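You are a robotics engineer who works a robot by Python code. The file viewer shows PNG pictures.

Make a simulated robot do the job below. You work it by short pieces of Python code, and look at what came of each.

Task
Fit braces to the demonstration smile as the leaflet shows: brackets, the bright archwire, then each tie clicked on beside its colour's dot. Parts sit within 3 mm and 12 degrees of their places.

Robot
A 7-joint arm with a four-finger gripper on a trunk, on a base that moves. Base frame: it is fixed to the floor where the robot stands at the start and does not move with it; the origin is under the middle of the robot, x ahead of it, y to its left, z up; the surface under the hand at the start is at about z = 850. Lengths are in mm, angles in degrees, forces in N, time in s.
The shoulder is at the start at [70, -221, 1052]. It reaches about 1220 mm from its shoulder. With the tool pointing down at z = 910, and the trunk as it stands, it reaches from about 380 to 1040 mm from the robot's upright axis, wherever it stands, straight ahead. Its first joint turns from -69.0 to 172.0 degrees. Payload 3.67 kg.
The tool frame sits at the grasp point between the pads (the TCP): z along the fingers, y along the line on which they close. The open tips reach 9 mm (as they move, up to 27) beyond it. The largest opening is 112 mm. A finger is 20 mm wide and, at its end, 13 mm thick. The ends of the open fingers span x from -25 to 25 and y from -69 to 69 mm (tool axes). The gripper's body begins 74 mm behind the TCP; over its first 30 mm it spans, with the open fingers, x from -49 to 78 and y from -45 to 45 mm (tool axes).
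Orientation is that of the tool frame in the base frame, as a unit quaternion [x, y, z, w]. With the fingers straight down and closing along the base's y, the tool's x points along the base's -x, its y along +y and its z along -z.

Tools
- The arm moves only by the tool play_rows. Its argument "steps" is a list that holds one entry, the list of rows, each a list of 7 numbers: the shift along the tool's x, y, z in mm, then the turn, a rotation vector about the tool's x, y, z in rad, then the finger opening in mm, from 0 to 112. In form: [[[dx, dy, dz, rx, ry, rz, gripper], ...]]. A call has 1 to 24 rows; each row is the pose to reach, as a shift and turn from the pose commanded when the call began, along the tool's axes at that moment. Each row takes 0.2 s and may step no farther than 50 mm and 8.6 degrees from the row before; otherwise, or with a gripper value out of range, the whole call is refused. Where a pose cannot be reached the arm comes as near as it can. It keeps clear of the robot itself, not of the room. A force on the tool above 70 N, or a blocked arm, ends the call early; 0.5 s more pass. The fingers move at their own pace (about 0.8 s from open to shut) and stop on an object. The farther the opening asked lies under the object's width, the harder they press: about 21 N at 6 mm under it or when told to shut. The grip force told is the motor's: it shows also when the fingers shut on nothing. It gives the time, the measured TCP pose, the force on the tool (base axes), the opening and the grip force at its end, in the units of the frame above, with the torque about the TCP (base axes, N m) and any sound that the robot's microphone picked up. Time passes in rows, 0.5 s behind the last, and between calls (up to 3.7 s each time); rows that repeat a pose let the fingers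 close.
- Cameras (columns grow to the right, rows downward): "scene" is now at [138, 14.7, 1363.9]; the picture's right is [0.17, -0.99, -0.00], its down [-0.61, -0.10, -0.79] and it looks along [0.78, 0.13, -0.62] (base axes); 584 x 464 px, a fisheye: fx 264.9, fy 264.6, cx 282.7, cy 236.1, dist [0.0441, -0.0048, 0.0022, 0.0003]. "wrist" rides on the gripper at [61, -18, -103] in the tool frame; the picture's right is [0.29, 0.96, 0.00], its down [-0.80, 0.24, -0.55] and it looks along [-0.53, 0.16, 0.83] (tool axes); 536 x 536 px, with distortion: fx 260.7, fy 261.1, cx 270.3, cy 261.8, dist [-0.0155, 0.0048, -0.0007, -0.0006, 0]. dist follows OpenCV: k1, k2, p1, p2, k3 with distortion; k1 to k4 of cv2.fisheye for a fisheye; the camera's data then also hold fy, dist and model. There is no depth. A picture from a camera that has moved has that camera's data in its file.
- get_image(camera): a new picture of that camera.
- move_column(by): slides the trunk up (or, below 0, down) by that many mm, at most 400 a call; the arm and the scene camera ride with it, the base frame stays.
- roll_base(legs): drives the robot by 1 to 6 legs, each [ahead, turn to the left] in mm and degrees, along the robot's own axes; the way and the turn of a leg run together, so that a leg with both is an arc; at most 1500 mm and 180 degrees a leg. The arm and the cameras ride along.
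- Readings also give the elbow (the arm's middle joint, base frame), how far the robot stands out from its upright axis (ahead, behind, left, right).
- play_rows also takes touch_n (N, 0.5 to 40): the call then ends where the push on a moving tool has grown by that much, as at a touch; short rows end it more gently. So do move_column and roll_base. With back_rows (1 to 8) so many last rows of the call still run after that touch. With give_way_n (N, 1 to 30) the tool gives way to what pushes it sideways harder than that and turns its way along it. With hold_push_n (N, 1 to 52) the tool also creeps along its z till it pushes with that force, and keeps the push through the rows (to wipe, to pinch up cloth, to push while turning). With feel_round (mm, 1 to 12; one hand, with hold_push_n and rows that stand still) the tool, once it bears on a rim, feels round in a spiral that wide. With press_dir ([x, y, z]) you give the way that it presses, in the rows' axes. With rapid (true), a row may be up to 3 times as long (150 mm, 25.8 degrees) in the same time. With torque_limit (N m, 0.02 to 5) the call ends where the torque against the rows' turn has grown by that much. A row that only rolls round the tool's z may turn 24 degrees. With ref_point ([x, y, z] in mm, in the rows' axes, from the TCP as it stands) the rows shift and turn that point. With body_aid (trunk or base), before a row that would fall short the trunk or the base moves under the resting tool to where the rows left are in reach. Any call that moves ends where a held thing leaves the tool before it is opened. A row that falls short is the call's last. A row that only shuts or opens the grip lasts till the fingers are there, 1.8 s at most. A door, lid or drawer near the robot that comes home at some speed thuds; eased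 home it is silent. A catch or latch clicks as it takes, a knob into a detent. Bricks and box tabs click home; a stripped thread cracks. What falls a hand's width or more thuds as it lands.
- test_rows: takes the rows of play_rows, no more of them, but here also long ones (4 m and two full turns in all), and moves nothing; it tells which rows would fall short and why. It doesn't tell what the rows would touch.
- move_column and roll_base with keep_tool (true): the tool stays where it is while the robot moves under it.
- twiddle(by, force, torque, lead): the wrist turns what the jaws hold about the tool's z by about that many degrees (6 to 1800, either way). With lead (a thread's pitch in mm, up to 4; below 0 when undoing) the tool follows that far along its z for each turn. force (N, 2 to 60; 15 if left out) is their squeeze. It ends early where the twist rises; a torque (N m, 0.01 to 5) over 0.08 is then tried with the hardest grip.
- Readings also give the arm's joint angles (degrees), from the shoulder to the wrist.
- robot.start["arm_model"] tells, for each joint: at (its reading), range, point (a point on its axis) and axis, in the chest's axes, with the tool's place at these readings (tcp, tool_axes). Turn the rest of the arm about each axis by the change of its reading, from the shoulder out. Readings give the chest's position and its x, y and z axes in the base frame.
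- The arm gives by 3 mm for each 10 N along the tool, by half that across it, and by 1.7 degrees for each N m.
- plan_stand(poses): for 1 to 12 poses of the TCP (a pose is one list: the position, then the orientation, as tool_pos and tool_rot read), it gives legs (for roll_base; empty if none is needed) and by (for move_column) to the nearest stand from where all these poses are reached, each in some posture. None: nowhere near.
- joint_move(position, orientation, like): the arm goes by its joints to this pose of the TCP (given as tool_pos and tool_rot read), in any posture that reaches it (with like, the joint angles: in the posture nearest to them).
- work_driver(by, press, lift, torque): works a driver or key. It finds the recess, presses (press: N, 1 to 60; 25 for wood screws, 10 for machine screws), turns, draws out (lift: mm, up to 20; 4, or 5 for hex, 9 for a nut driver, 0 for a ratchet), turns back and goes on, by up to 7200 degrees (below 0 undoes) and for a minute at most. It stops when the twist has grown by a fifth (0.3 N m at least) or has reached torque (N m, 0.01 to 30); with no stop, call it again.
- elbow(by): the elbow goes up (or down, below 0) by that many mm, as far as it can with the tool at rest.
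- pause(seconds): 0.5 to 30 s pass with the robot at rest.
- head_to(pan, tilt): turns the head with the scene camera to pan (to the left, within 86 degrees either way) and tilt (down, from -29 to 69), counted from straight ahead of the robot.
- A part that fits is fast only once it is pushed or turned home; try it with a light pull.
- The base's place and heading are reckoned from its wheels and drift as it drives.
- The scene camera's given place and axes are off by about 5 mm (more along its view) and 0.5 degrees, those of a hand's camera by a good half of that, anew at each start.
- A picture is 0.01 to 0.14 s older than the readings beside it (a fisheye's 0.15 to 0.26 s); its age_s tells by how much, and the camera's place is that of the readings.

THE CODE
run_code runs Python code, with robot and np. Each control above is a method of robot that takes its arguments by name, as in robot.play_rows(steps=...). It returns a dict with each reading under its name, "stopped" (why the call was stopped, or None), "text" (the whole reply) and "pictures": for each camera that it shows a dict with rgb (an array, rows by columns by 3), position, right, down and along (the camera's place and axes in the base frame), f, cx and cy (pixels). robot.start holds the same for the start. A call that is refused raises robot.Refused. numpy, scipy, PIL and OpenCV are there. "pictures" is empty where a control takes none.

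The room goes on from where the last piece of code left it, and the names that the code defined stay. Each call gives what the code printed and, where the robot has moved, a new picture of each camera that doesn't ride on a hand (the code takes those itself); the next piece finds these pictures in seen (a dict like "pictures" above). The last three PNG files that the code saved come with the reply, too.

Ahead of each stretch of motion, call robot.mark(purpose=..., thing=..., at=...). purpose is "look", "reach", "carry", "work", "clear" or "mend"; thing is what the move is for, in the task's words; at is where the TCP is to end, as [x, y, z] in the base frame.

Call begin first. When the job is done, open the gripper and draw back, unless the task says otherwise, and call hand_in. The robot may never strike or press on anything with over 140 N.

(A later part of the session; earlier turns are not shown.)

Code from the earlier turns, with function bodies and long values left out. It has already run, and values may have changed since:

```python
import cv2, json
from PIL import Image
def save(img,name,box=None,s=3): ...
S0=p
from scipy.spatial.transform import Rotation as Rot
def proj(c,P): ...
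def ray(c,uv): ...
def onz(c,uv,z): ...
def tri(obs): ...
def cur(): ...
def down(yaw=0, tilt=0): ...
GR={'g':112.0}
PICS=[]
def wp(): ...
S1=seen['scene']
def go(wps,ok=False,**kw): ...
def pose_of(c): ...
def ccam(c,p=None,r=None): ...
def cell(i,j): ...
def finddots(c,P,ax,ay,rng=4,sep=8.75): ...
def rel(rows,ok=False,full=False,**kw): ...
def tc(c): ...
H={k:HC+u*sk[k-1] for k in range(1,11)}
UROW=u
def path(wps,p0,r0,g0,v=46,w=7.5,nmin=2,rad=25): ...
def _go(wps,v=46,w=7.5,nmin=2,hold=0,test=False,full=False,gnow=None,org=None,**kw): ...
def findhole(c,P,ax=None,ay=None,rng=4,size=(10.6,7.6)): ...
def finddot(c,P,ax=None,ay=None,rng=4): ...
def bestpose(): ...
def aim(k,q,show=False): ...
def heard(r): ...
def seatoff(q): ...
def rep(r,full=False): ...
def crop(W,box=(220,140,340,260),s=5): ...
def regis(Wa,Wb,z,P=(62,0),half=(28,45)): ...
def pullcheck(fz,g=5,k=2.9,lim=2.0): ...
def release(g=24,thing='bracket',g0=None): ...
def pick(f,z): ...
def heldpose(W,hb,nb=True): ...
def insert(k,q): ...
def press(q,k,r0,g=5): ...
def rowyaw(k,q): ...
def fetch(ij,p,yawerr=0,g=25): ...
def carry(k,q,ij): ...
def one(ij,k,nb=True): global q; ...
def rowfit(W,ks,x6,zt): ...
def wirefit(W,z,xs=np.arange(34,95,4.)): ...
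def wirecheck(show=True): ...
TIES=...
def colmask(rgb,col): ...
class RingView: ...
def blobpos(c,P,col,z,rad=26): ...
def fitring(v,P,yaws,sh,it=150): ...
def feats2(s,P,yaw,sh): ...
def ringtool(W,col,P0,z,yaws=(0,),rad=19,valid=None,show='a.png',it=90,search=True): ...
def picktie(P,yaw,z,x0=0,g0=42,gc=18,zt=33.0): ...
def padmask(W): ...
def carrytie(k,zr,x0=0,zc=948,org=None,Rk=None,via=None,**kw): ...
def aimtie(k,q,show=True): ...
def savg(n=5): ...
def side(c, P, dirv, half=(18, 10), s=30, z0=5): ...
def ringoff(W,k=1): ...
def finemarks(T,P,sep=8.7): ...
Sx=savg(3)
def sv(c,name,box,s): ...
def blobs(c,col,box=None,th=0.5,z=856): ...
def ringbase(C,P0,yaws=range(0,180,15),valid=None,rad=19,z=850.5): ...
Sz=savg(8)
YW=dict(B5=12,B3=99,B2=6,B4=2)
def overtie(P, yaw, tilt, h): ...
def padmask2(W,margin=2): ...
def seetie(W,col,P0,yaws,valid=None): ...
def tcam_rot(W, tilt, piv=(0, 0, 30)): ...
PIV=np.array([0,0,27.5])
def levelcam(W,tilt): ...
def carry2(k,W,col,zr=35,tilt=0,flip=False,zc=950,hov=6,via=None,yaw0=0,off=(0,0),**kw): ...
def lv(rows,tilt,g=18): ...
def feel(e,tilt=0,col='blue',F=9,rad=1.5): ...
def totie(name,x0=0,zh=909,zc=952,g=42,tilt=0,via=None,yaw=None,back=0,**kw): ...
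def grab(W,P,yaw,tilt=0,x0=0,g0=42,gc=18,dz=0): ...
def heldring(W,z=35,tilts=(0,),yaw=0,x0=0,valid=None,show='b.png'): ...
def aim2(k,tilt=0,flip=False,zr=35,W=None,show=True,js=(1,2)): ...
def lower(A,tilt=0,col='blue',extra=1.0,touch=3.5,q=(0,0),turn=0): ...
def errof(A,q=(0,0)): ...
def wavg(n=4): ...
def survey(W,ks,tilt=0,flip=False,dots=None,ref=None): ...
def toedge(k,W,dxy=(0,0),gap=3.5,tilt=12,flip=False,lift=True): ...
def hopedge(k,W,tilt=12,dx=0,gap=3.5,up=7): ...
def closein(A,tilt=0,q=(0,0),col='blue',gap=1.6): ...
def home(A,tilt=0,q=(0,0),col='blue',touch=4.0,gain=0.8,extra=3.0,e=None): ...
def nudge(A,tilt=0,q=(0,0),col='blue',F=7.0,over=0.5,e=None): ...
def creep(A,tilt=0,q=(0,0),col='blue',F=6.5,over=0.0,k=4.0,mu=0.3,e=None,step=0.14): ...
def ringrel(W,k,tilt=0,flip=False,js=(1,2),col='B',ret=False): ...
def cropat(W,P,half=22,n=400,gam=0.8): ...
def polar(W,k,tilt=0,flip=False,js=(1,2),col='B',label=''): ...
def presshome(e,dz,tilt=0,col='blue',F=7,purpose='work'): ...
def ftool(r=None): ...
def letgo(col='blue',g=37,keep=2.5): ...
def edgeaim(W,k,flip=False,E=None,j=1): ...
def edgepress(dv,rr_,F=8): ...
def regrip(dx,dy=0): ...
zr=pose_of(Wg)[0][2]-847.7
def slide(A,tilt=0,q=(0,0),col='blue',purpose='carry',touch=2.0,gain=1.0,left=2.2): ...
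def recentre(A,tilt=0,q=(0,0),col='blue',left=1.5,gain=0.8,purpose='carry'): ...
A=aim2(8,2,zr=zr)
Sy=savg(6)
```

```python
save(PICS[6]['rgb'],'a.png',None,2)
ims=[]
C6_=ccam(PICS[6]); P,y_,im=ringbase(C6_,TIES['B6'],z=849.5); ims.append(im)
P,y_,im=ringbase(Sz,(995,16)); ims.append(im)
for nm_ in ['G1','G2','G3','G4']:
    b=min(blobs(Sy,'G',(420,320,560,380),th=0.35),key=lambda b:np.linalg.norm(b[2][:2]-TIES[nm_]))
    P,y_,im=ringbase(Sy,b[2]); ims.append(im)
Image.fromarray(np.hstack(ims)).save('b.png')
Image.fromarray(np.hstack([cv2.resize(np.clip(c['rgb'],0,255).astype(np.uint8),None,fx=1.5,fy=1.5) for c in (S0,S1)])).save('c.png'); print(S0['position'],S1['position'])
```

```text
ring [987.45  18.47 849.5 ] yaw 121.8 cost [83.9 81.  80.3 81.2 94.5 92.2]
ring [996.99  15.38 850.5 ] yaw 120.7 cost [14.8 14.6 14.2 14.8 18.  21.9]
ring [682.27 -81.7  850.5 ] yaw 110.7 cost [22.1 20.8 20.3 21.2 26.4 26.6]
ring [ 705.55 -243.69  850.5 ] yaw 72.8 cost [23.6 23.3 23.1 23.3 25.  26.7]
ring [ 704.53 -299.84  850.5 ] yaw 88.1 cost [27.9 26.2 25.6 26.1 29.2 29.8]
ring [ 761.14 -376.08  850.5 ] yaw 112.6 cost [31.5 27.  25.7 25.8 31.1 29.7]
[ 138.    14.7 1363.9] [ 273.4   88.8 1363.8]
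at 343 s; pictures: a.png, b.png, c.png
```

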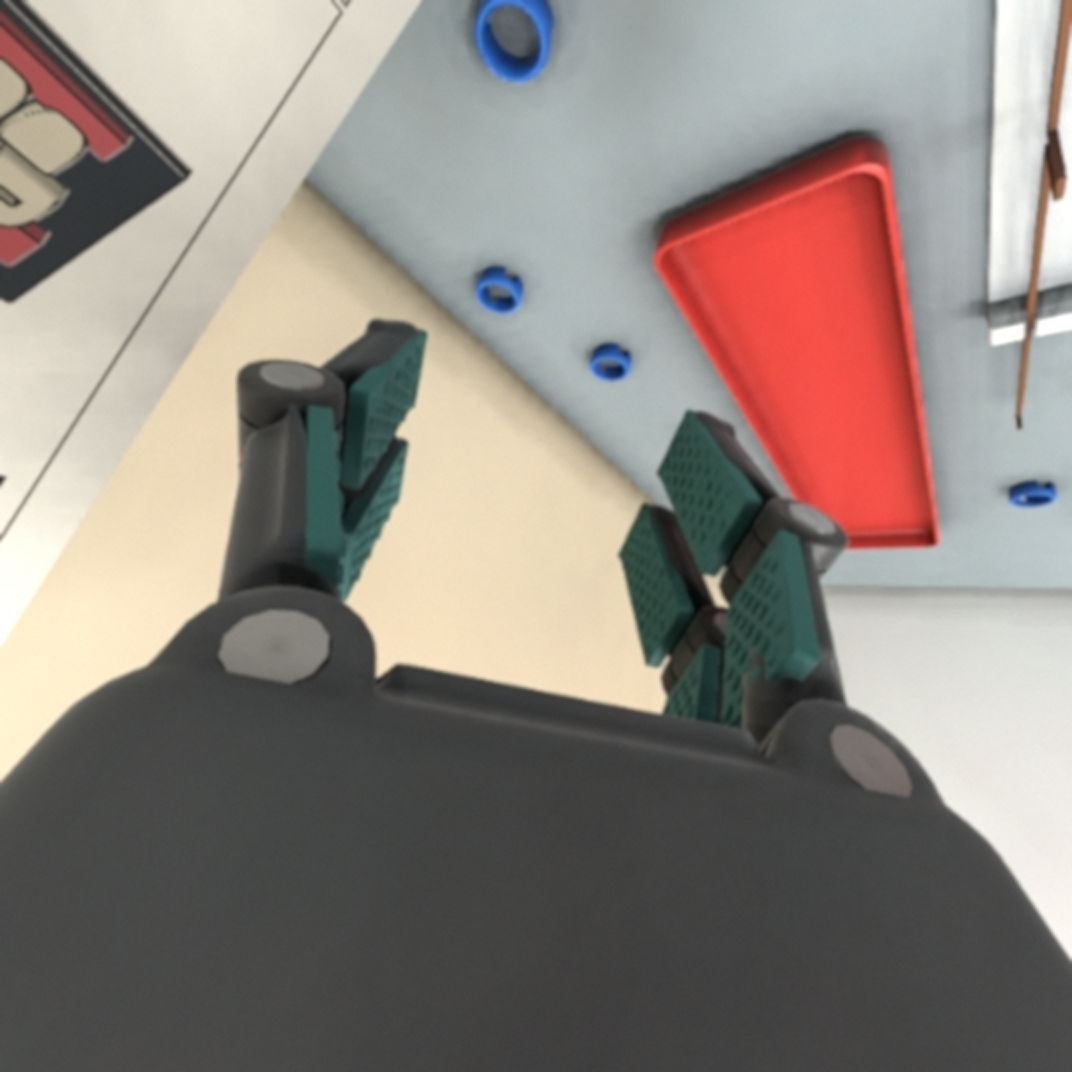

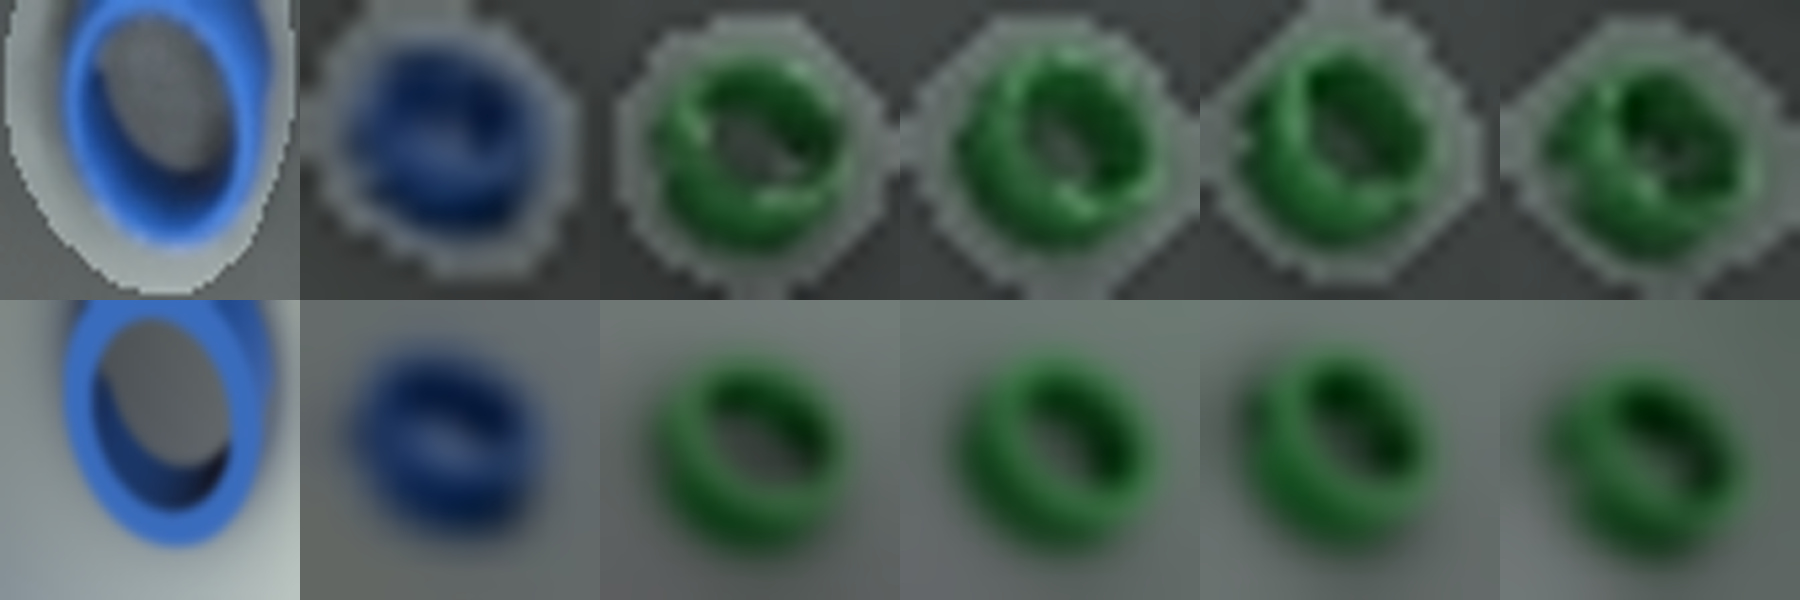

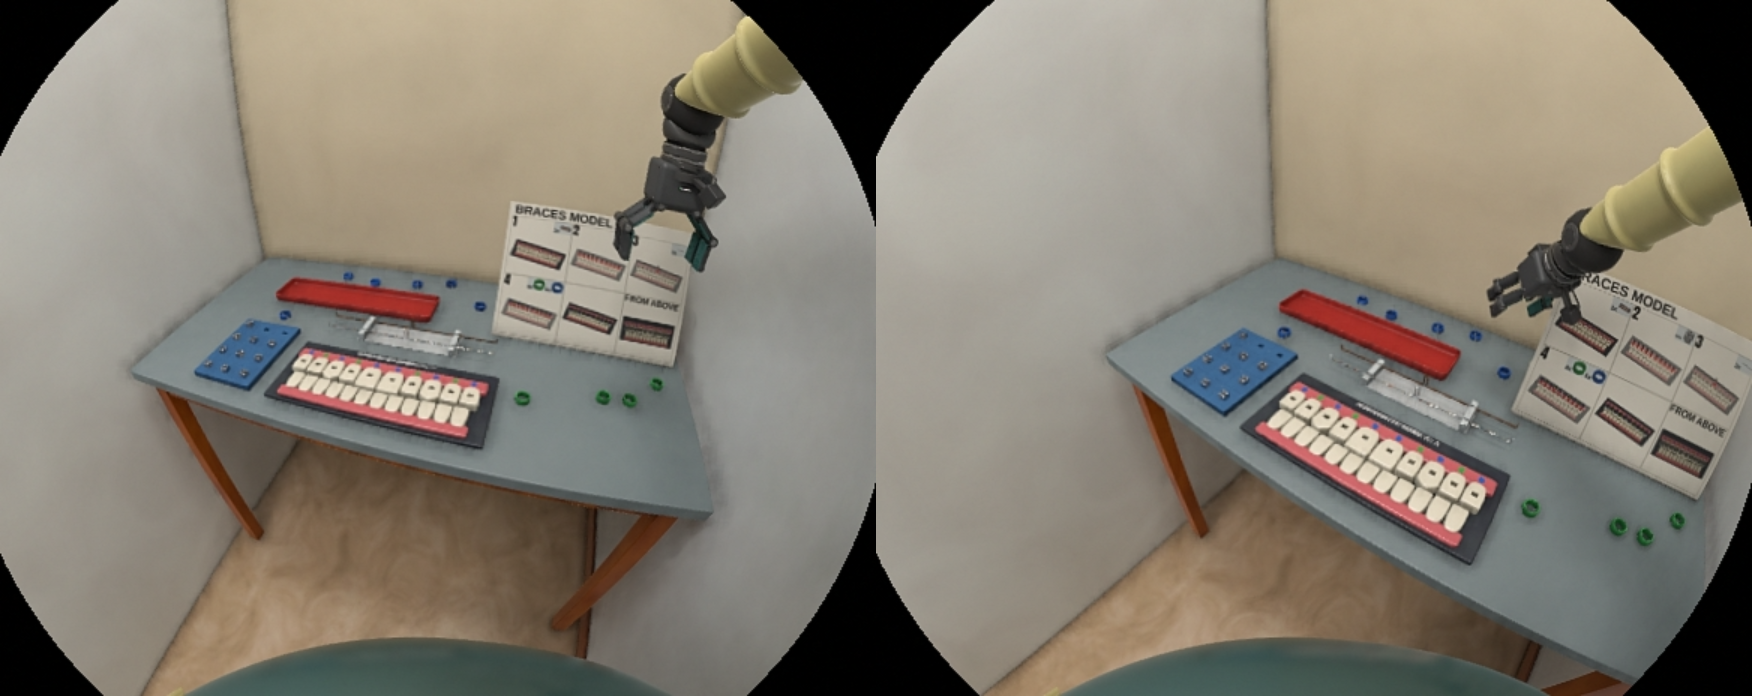

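```python
def planeof(c,uvs):
    d=ray(c,np.array(uvs,float)); n=np.cross(d[0],d[1]); n/=np.linalg.norm(n); return n,n@c['position']
n1,d1_=planeof(C6_,[(211,0),(0,322)])
n2,d2_=planeof(Sz,[(390+288/4,150+94/4),(390+135/4,150+490/4)])
for z_ in (850,950,1050,1126): print(z_,np.linalg.solve(np.array([n1[:2],n2[:2]]),np.array([d1_-n1[2]*z_,d2_-n2[2]*z_])).round(1))
print('corner',tri([(S0,(511/1.5,202/1.5)),(Sz,(390+288/4,150+94/4))]), 'foot',onz(ccam(PICS[139]),np.array([(17,24),(0,17)]),852), onz(Sz,np.array([(390+135/4,150+490/4)]),852))
# clearance model
LA,LB=np.array([866,-11,852.]),np.array([995,-28,1128.]); LU=np.array([-0.124,-0.992,0])
s_,t_=np.meshgrid(np.linspace(0,1,70),np.r_[np.arange(0,100,4),np.arange(100,425,8)]); LEAF=LA+s_.reshape(-1,1)*(LB-LA)+t_.reshape(-1,1)*LU
def boxd(P,lo_,hi_): return np.linalg.norm(np.maximum(np.maximum(np.array(lo_)-P,P-np.array(hi_)),0),axis=1)
def handdist(p,R_,P):
    Q=R_.inv().apply(P-p)
    d=[boxd(Q,(-25,-40,-74),(25,40,31)),boxd(Q,(-34,-45,-168),(34,45,-74)),boxd(Q,(-49,-15,-110),(0,15,-74)),boxd(Q,(30,-42,-135),(84,5,-85)),np.linalg.norm(Q-[0,0,-221],axis=1)-49,
       np.maximum(np.hypot(Q[:,0],Q[:,1])-38,np.abs(Q[:,2]+190)-25)]
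    return np.min(d,axis=1)
TIES['B6']=(987.5,18); YW['B6']=-59
for t in (0,5,7,8):
    pg,Rk=overtie(TIES['B6'],-59,t,0.7); print(t,handdist(pg,Rk,LEAF).round(0),handdist(pg+[0,5,27],Rk,LEAF).round(0))
```

```text
850 [837.2  -8. ]
950 [899.4 -16.9]
1050 [961.7 -25.8]
1126 [1009.   -32.5]
corner (array([ 984.99,  -27.73, 1129.71]), [array([ 0.4, -0.8]), array([-0.6,  0.9])]) foot [[1067.13  -36.88  852.  ]
 [1068.11  -43.33  852.  ]] [[892.85 -16.94 852.  ]]
0 [37.  0. 48. 42. -4.  7.] [30.  0. 41. 47.  3. 12.]
5 [37.  3. 48. 50. 14. 21.] [30.  6. 41. 55. 23. 24.]
7 [37.  7. 47. 53. 22. 25.] [30. 10. 40. 58. 31. 28.]
8 [37.  9. 47. 54. 26. 28.] [30. 12. 40. 60. 35. 30.]
at 343 s; pictures: none, as the robot has not moved
```

```python
p,r_=bestpose(); pg,Rk=overtie(TIES['B6'],-59,7,0.7); tg=pg+[0,7,27]
wps=[(p+[0,0,22],r_,37),(p+[25,2,42],down(70,2),42),(np.array([800,82,956.]),down(10,3),42),(np.array([935,62,946.]),down(-46,6),42),(np.array([972,45,932.]),down(-57,7),42),(tg,Rk,42)]
ps=path(wps,p,r_,37,46,8.3); print(len(ps),[int(handdist(a,b,LEAF).min()) for a,b,c in ps])
go(wps,org=(p,r_),w=8.3,test=True)
```

```text
22 [194, 195, 189, 180, 168, 154, 139, 125, 111, 99, 87, 73, 60, 49, 40, 34, 33, 35, 25, 19, 13, 11]
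22 every row is in reach
at 343 s; pictures: scene
```

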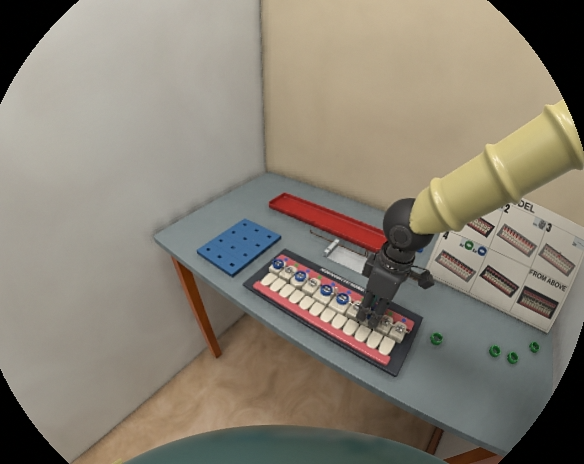

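```python
robot.mark(purpose='reach',thing='blue tie',at=pg.round(1).tolist())
r=go(wps,org=(p,r_),w=8.3); print(r['elbow'],r['joint angles'],r["joints allow a turn about the tool's z of"])
W=wp(); save(W['rgb'],'a.png',None,2)
P,y_=seetie(W,'B',TIES['B6'],[-59-15,-59,-59+15],padmask2(W))
```

```text
t 348.2 p [985.8, 28.3, 910.7] F [0.3, -0.5, -0.1] open 41.5 grip 0.0  
[612.8, -20.1, 1441.0] [142.3, -2.4, -7.2, 97.7, -0.4, -43.0, 75.8] [70.0, -290.0]
ring [986.02  15.46 849.5 ] yaw -55.2 cost [82.9 65.1 60.9 65.4 83.1 72.1]
at 348 s; pictures: scene, a.png, b.png
```

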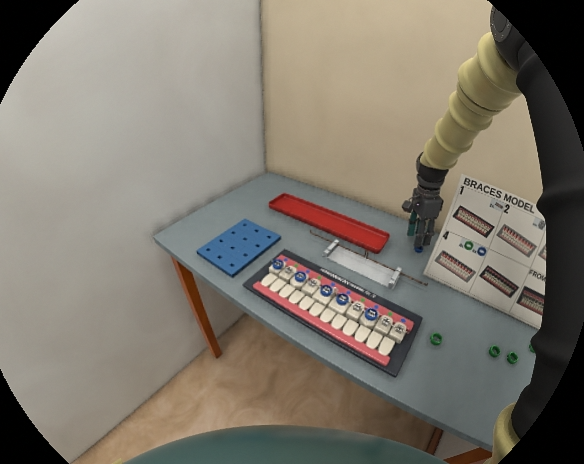

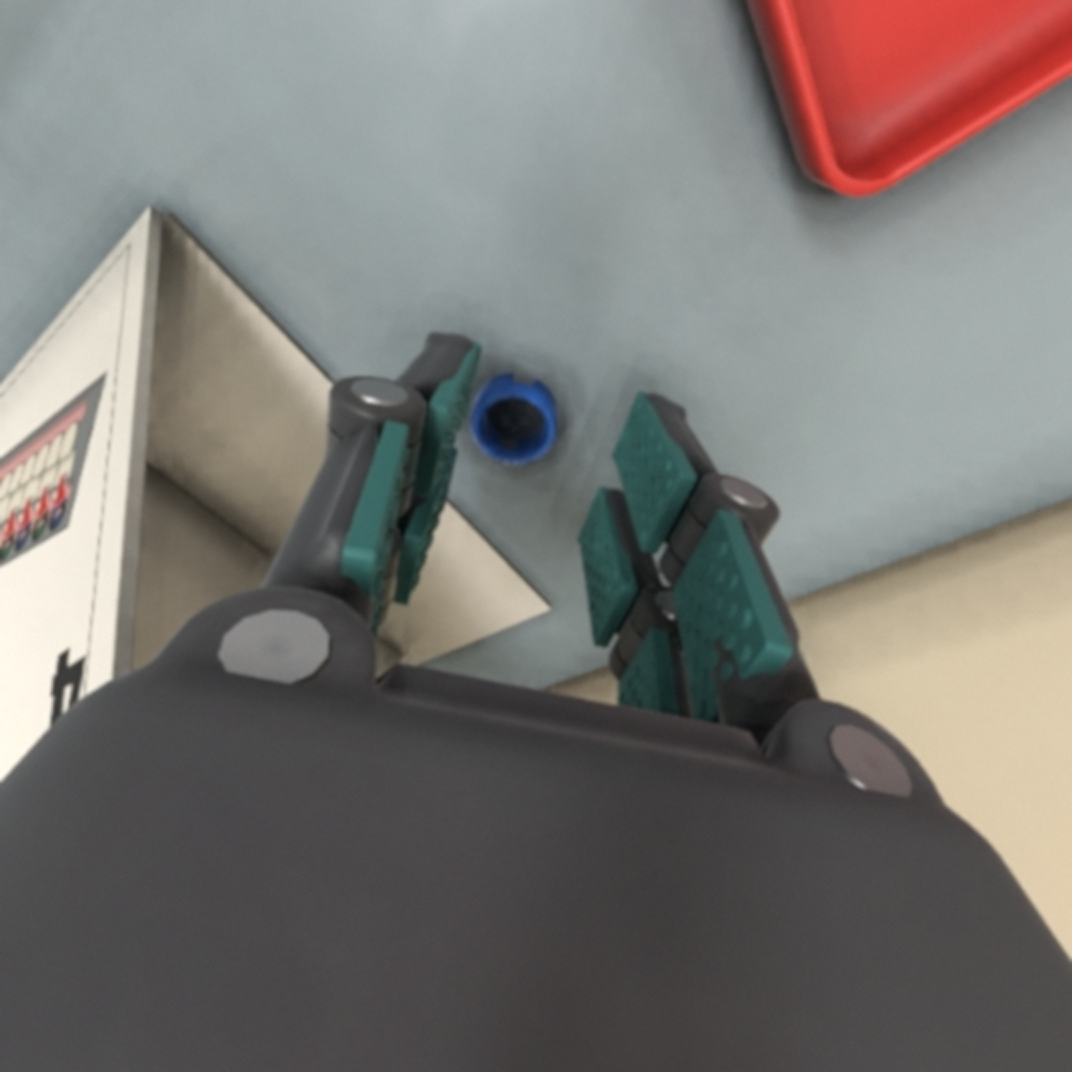

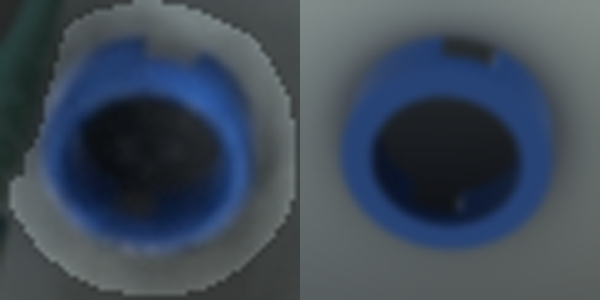

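```python
Cw=ccam(W); ft=onz(Cw,np.array([(168,213),(551,608)])/2-0.25,852.5); print(ft)
u_=ft[1]-ft[0]; u_/=np.linalg.norm(u_); nn=np.array([u_[1],-u_[0],0])
def onpl(uv):
    d=ray(Cw,np.array(uv)/2-0.25); t=((ft[0]-Cw['position'])@nn)/(d@nn); return Cw['position']+d*t[:,None]
e1=onpl([(150,207),(113,680)]); e2=onpl([(160,212),(132,675)]); print(e1,e2)
LA=e2[0]; dl=(e2[1]-e2[0]); LB=LA+dl*(1130-LA[2])/dl[2]; print(LA,LB)
LEAF=LA+s_.reshape(-1,1)*(LB-LA)+t_.reshape(-1,1)*nn
for yw in (-55.2,-58):
  for t in (7,8,9):
    pg,Rk=overtie(P,yw,t,0.7); print(yw,t,handdist(pg,Rk,LEAF).round(0),handdist(pg+[0,0,14],Rk,LEAF).round(0))
print(handdist(*pose_of(W),LEAF).round(0))
```

```text
[[ 880.81  -11.41  852.5 ]
 [1066.32  -39.88  852.5 ]]
[[878.38 -11.04 856.65]
 [938.75 -20.3  962.5 ]] [[880.06 -11.29 854.94]
 [940.65 -20.59 960.45]]
[880.06 -11.29 854.94] [1038.02  -35.53 1130.  ]
-55.2 7 [17.  0. 25. 50. 36. 23.] [11.  0. 19. 53. 41. 25.]
-55.2 8 [16.  0. 24. 51. 40. 25.] [11.  0. 19. 54. 45. 28.]
-55.2 9 [16.  2. 24. 53. 44. 27.] [11.  0. 18. 56. 49. 29.]
-58 7 [16.  0. 24. 52. 37. 23.] [10.  0. 18. 55. 41. 25.]
-58 8 [16.  1. 23. 54. 40. 26.] [11.  0. 17. 57. 45. 28.]
-58 9 [16.  3. 23. 55. 44. 27.] [11.  1. 17. 58. 49. 30.]
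[17.  7. 20. 68. 53. 34.]
at 348 s; pictures: none, as the robot has not moved
```

```python
def overlay(c,p,R_,box,s=8,dp=(0,0,0)):
    im=cv2.resize(np.clip(c['rgb'][box[1]:box[3],box[0]:box[2]]*1.5,0,255).astype(np.uint8),None,fx=s,fy=s,interpolation=cv2.INTER_CUBIC)
    def L(a,b,col):
        u=(proj(c,p+dp+R_.apply([a,b]))-box[:2]+0.5)*s; cv2.line(im,tuple(u[0].astype(int).tolist()),tuple(u[1].astype(int).tolist()),col,1)
    for lo_,hi_,col in (((-34,-45,-168),(34,45,-74),(255,255,0)),((-25,-34,0),(25,34,30),(0,255,255))):
        for z in (lo_[2],hi_[2]):
            cs=[(lo_[0],lo_[1],z),(hi_[0],lo_[1],z),(hi_[0],hi_[1],z),(lo_[0],hi_[1],z)]
            for i in range(4): L(cs[i],cs[(i+1)%4],col)
        for x in (lo_[0],hi_[0]):
            for y in (lo_[1],hi_[1]): L((x,y,lo_[2]),(x,y,hi_[2]),(255,0,0) if (x<0 and y<0) else col)
    return im
Sn=savg(6)
a=overlay(Sn,*pose_of(W),np.array([385,150,475,265])); b=overlay(Sx,*pose_of(PICS[136]),np.array([240,170,330,285]))
Image.fromarray(np.hstack([a,b])).save('a.png')
```

```text
at 348 s; pictures: a.png
```

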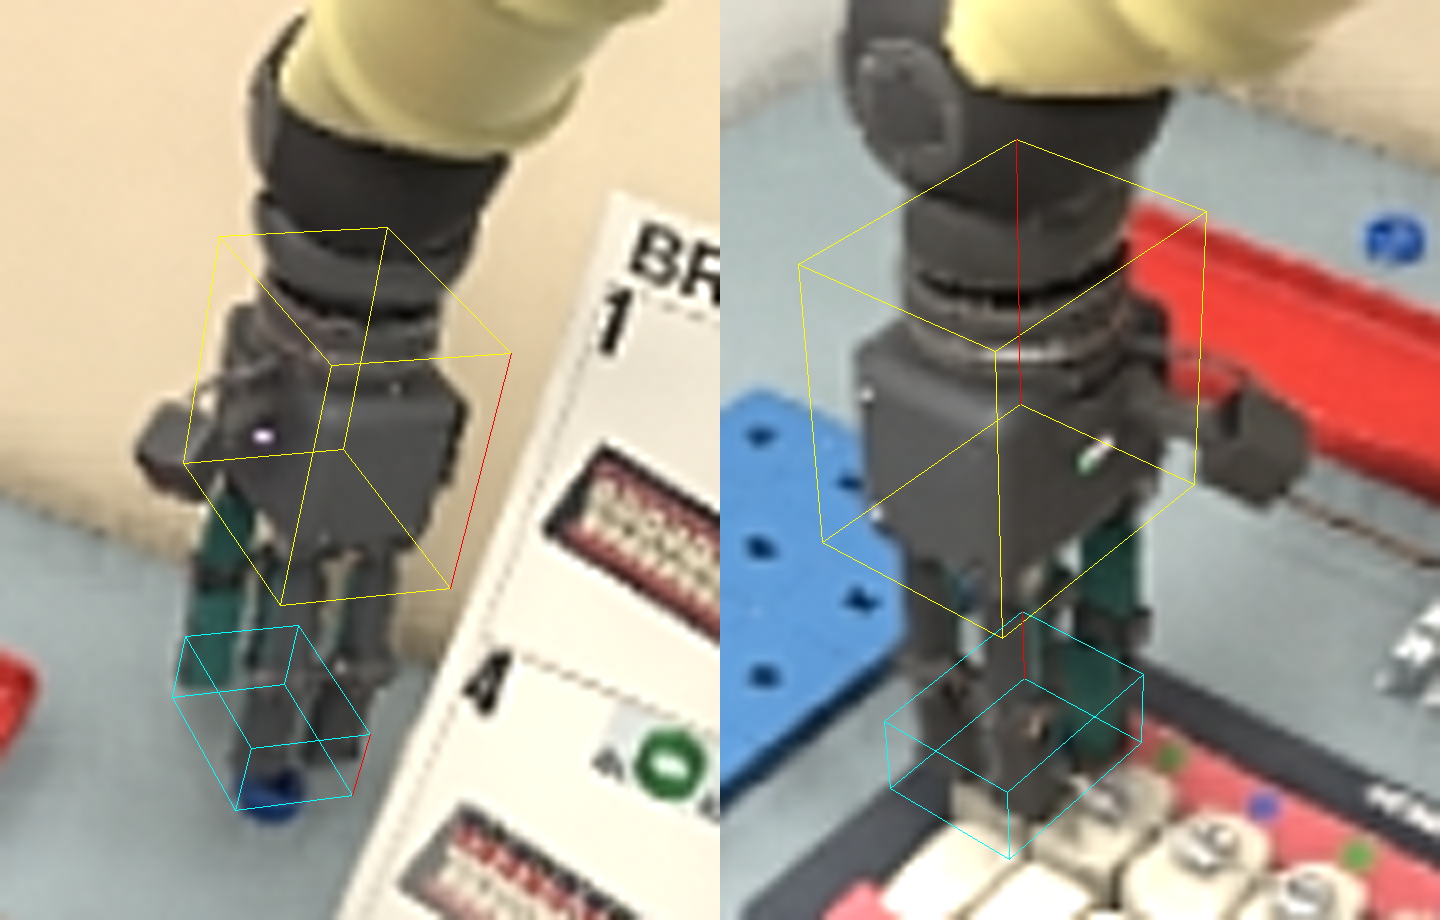

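```python
p,r_=pose_of(W); pg,Rk=overtie(P,-56,8,1.0); d=r_.inv().apply(pg-p); a=(r_.inv()*Rk).as_rotvec(); print(d,np.degrees(a))
robot.mark(purpose='reach',thing='blue tie',at=pg.round(1).tolist())
dw=r_.inv().apply([0,0,-1])*(p[2]-pg[2]); dl=d-dw
r=rel([(*(dl*0.35+dw*0.17),*(a*0.6),42),(*(dl*0.65+dw*0.35),*a,41),(*(dl*0.9+dw*0.53),*a,40),(*(dl+dw*0.71),*a,39),(*(dl+dw*0.88),*a,38),(*d,*a,38)],touch_n=3)
W2=wp(); P2,y2=seetie(W2,'B',P,[-56],padmask2(W2,1)); p,r_=pose_of(W2); print(r_.inv().apply(np.r_[P2[:2],856.5]-p))
save(W2['rgb'],'a.png',None,2)
```

```text
[-4.78 -6.23 27.15] [-0.21 -1.25 -3.  ]
t 350.1 p [984.8, 19.2, 882.8] F [0.3, -0.1, -0.4] open 38.0 grip 0.1  
ring [986.22  16.27 849.5 ] yaw -55.8 cost [161.9 134.7 126.9 136.5 177.8 154.2]
[ 0.45  0.42 26.96]
at 350 s; pictures: scene, b.png, a.png
```

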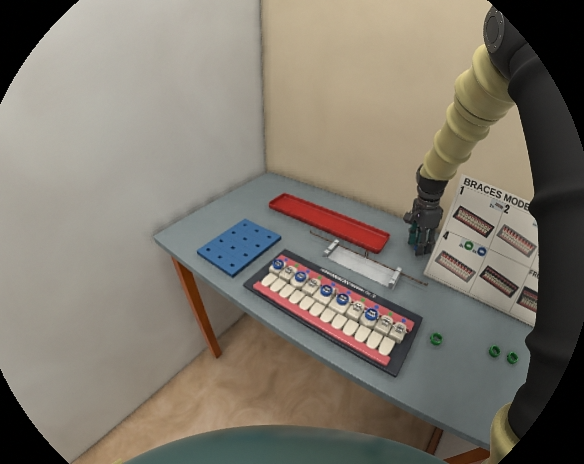

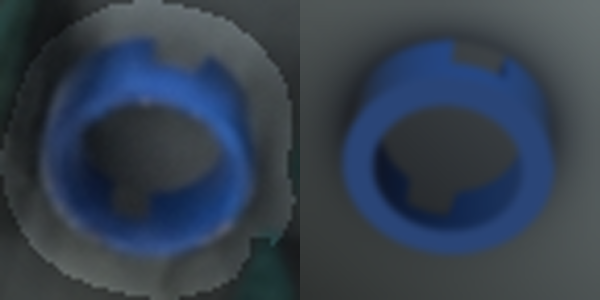

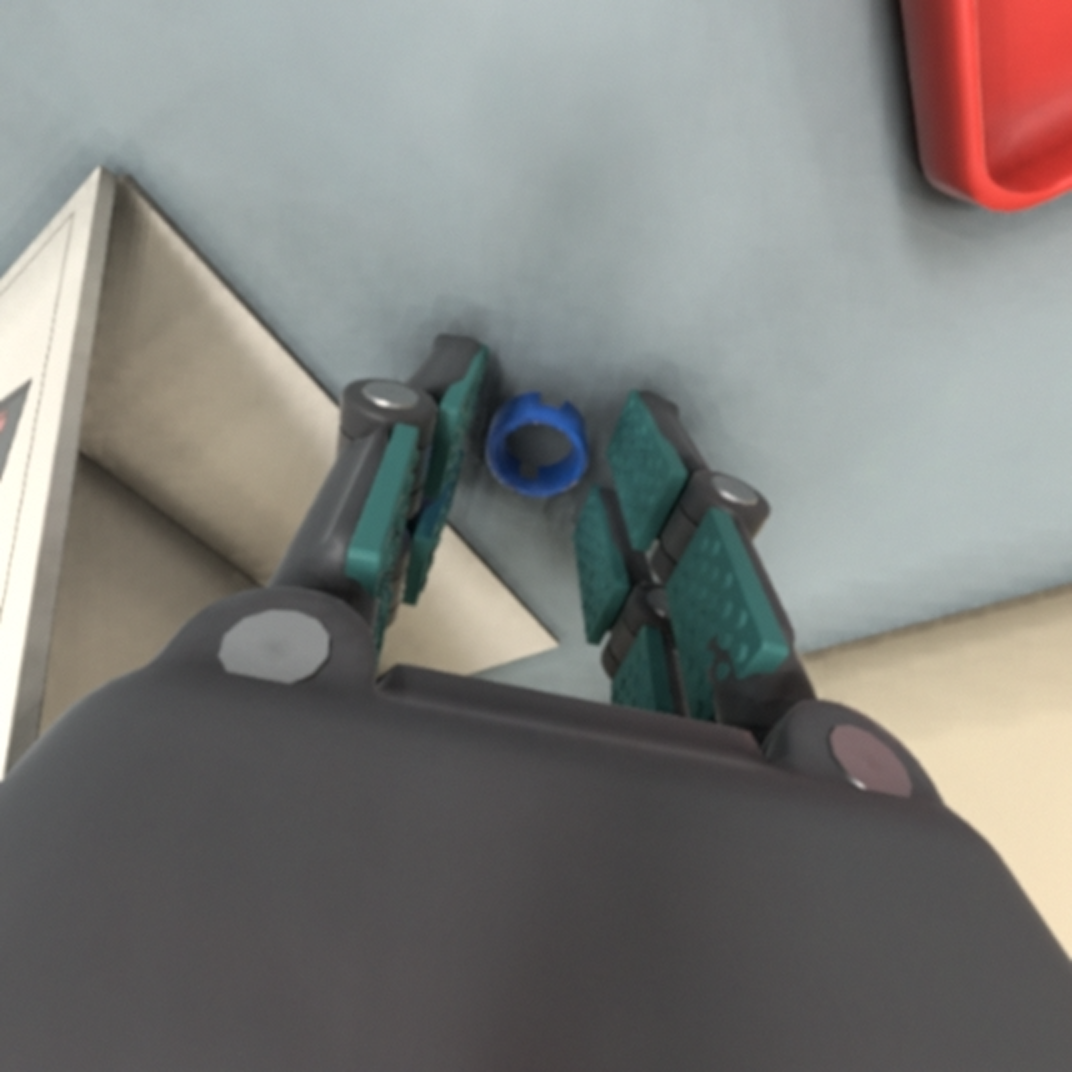

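```python
r=rel([(0.6,0.3,-1.2,34),(0.6,0.3,-1.2,18),(0.6,0.3,-1.2,18)])
Wg=wp(); o=heldring(Wg,34.5,(0,4,8,12)); print(pose_of(Wg)[0])
```

```text
t 351.1 p [983.1, 19.6, 883.6] F [0.03, -0.33, 0.31] open 26.0 grip 20.4  
0 [ 0.07 -0.31 34.5 ] 0.4 123.2
4 [ 0.33 -0.3  34.5 ] -1.2 109.5
8 [ 0.59 -0.36 34.5 ] -1.3 106.5
12 [ 0.92 -0.37 34.5 ] -1.6 115.2
[983.17  20.07 884.38]
at 351 s; pictures: scene, b.png
```

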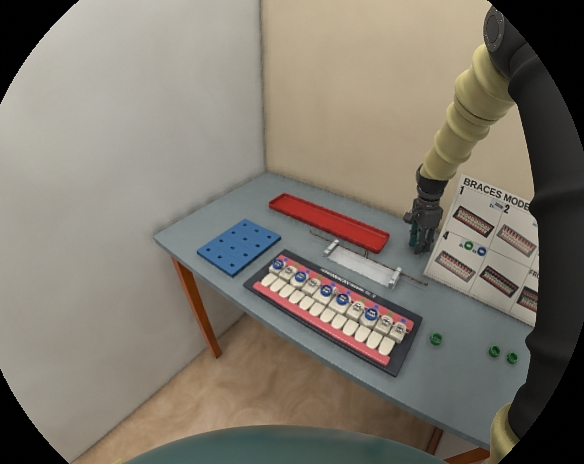

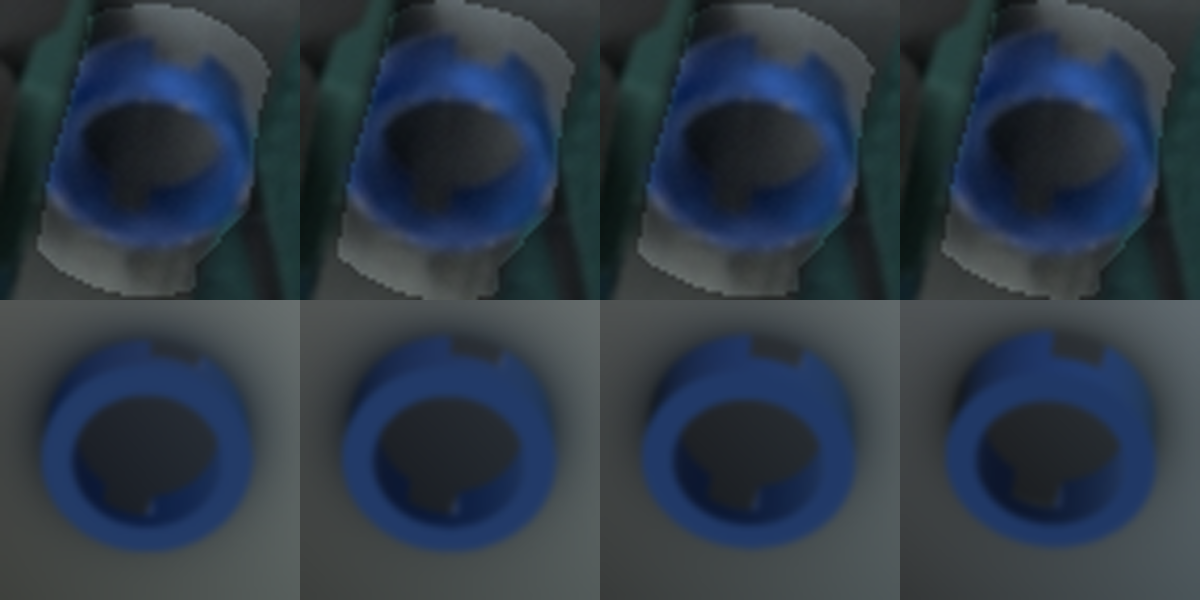

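```python
p,r_=pose_of(Wg); zr=p[2]-0.27-847.7; Rk=down(-97.8,8)
g=H[10]+np.array([0.3,0.6,12+6.5+zr-27.5])+UROW*3.5; tg=g-Rk.apply(PIV)
wps=[(p+[-4,12,20],r_,18),(np.array([950,62,942.]),down(-63,8),18),(np.array([830,62,952.]),down(-82,8),18),(tg+[30,8,20],Rk,18),(tg+[0,0,10],Rk,18),(tg,Rk,18)]
ps=path(wps,p,r_,18); print(len(ps),[int(handdist(a,b,LEAF).min()) for a,b,c in ps])
go(wps,org=(p,r_),test=True)
robot.mark(purpose='carry',thing='blue tie',at=(tg-[0,0,16.5]-UROW*3.5).round(1).tolist())
r=go(wps,org=(p,r_)); print(r['elbow'],r['joint angles'])
W=wp(); save(W['rgb'],'b.png',None,2)
A=aim2(10,8,True,zr=zr,W=W); survey(W,[9,8],8,True);
```

```text
13 [5, 13, 30, 36, 53, 61, 78, 105, 138, 175, 196, 203, 201]
13 every row is in reach
t 354.2 p [649.3, 23.1, 928.4] F [0.6, -0.4, 0.3] open 26.0 grip 19.9  
[378.8, 3.5, 1542.1] [168.4, -12.9, 4.0, 138.1, 9.9, -34.0, 115.8]
zt 54.35 vis 53.53 pose [-2.2 -2.8] dots [-2.03 -4.37] (36, 36) slope 0.70 marks [-2.35 -4.8 ] [-2.3  -4.56] sep 8.42 sc 0.26 tilt [-0.4   0.21]
9 marks [32.98 -4.55] sep 8.63 ang 0.8 sc 0.64 - nominal [ 0.38 -1.99] ('- dot', array([ 1.08, -0.81]), 36)
8 marks [69.73 -3.98] sep 9.13 ang 0.8 sc 0.62 - nominal [ 0.23 -1.68] ('- dot', array([ 0.55, -0.76]), 36)
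at 354 s; pictures: scene, b.png, a.png
```

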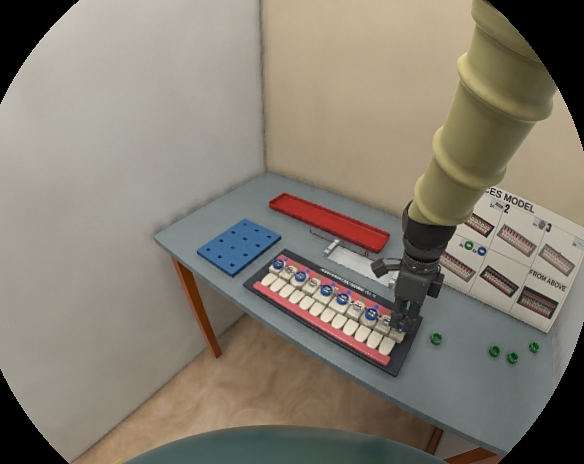

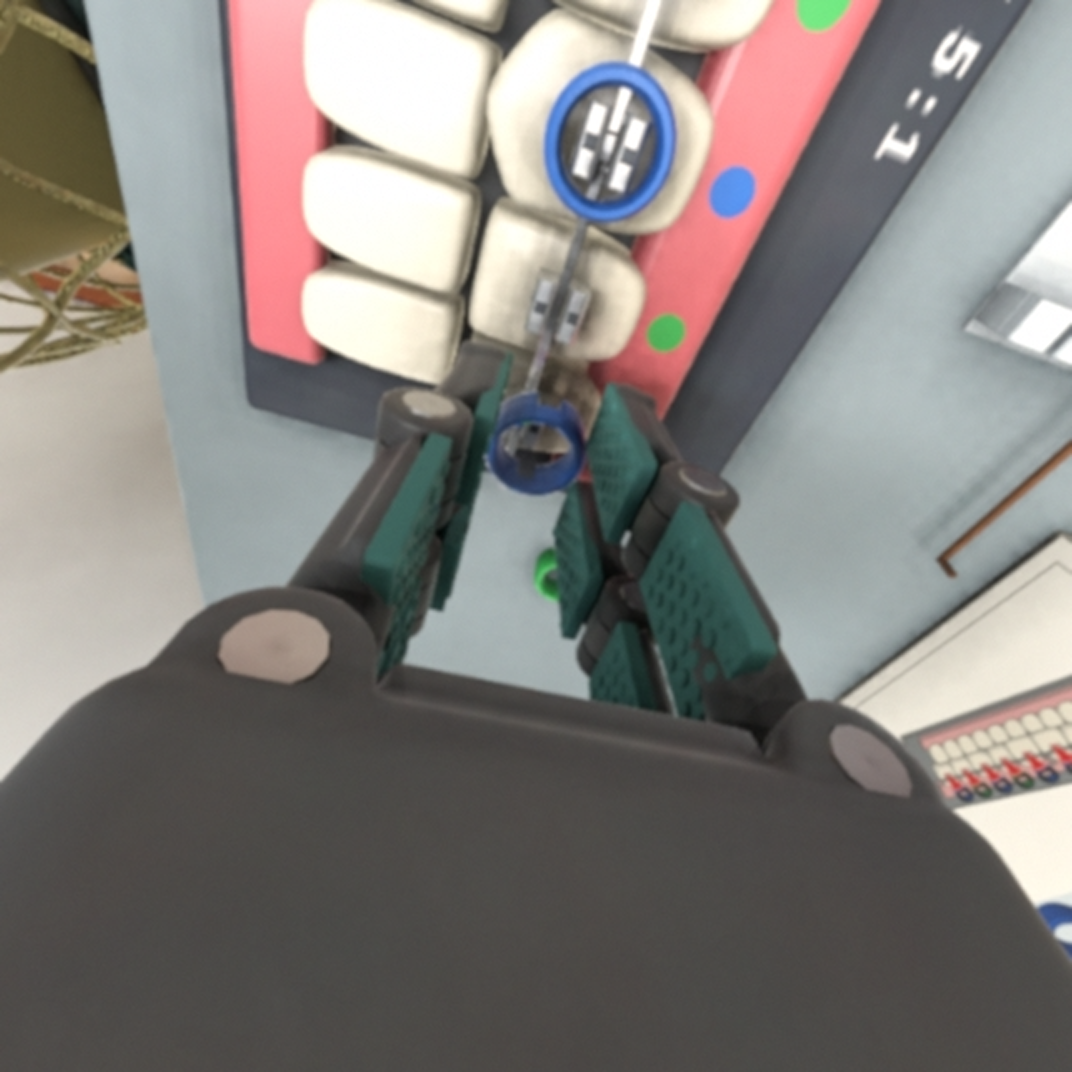

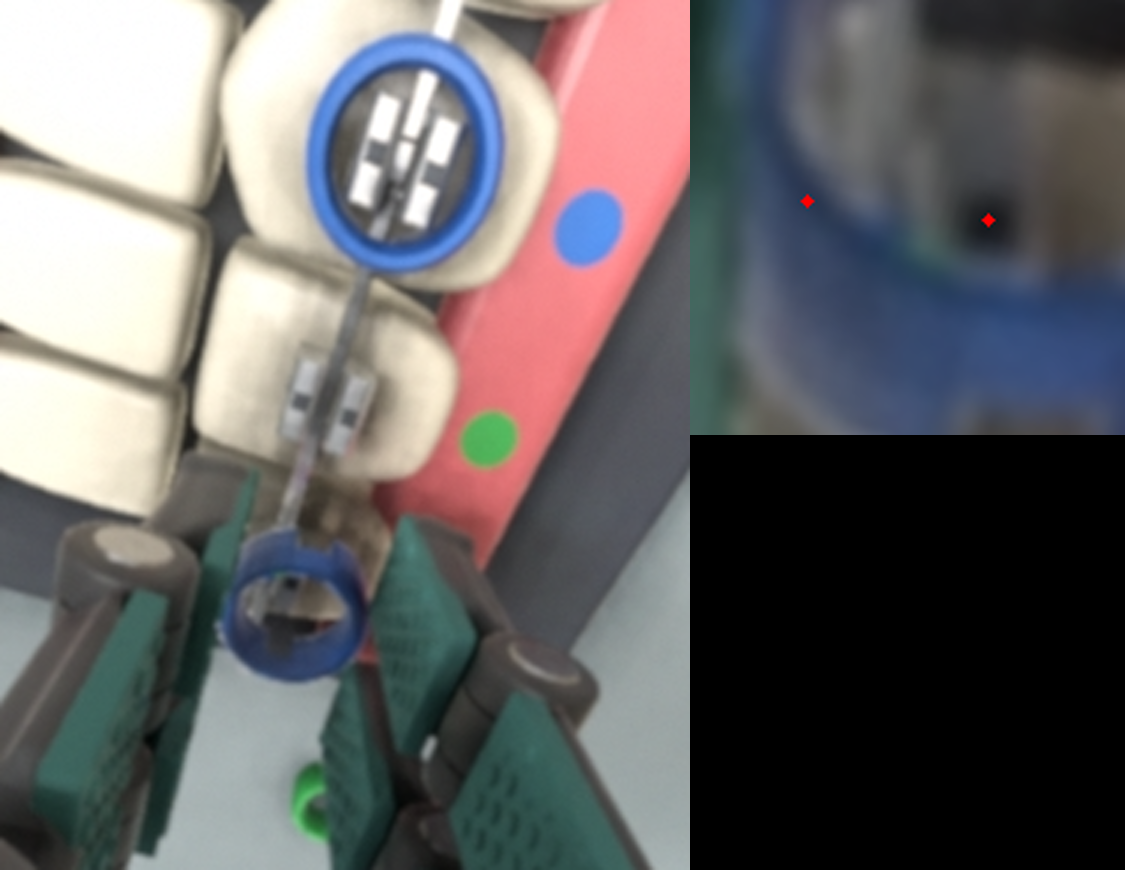

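```python
QD0=np.array([-0.93,0.02]); QD=np.array([-0.93,0.6])
def closein(A,tilt=0,q=(0,0),col='blue',gap=2.0,turn=0):
    e=A['dots']-QD-q; z=A['dz']-10-gap; print('closein',e,z); Q=Rot.from_euler('y',tilt,degrees=True); a=Q.apply([0,0,np.radians(turn)])
    robot.mark(purpose='carry',thing=col+' tie',at=(cur()[0]+cur()[1].apply(Q.apply([e[0],e[1],A['dz']]))).round(1).tolist())
    return rel([(*Q.apply([e[0]*u,e[1]*u,z*v]),*(a*u),GR['g']) for u,v in ((0.6,0.3),(0.95,0.75),(1,1))],ref_point=[float(q[0]),float(q[1]),30.0])
r=closein(A,8,turn=1.8)
A=aim2(10,8,True,zr=zr); survey(PICS[-1],[9,8],8,True); print(errof(A),A['dz'])
```

```text
closein [-1.1  -4.97] 3.52521882711455
t 355.2 p [643.7, 24.3, 924.3] F [0.0, -0.6, 0.0] open 26.0 grip 20.3  
zt 50.26 vis 50.33 pose [-1.9  2.9] dots [-2.29  1.69] (36, 36) slope -1.27 marks [-1.66  1.06] [-1.65  1.11] sep 8.75 sc 0.74 tilt [-0.37  0.23]
9 marks [32.93  0.35] sep 8.88 ang -0.8 sc 0.67 - nominal [-0.   -1.67] ('- dot', array([-0.06, -0.63]), 36)
8 marks [69.48 -0.35] sep 9.00 ang -1.6 sc 0.64 - nominal [-0.33 -1.4 ] ('- dot', array([-0.56, -0.6 ]), 36)
[-1.06  1.09] 11.880681264040753
at 355 s; pictures: scene, a.png
```

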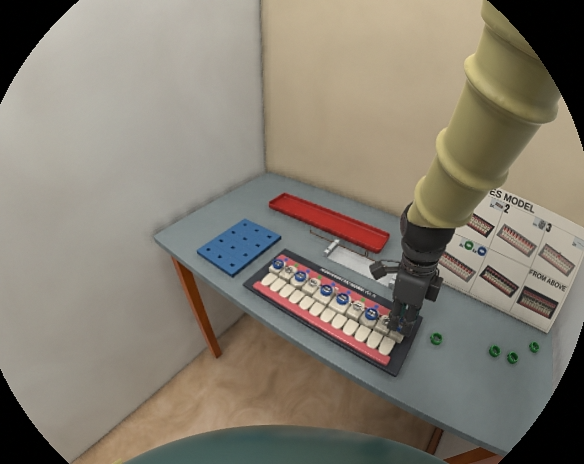

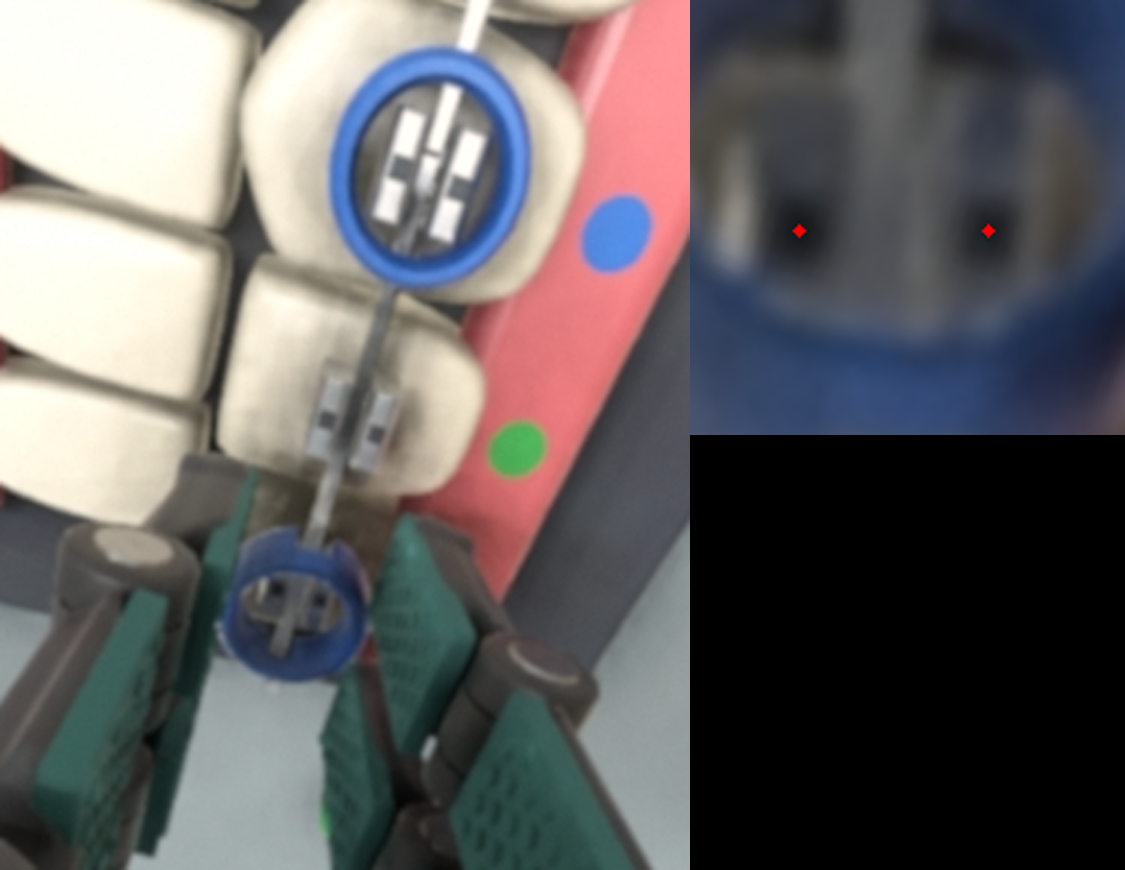

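```python
r=slide(A,8,gain=0.7,left=1.7)
A=aim2(10,8,True,zr=zr); print(errof(A),A['dz'],ftool()); _=ringrel(PICS[-1],10,8,True)
```

```text
e [-0.75  0.76] dz 11.880681264040753
t 357.1 p [641.9, 23.1, 923.7] F [1.9, -1.8, 0.8] open 26.0 grip 19.9 STOP stopped in row 7: the force on the tool changed  
zt 48.53 vis 48.34 pose [-1.   3.9] dots [-2.01  2.25] (36, 36) slope -1.25 marks [-1.38  1.57] [-1.4   1.76] sep 8.62 sc 0.71 tilt [-0.25  0.04]
[-0.79  1.66] 10.021829931562642 [-1.56  2.17 -0.59]
k 10 open 26.0 marks [-1.39  1.66 36.44] dots [-2.01  2.25] ring-marks [-2.71 -1.65] 1.98
at 357 s; pictures: scene, a.png
```

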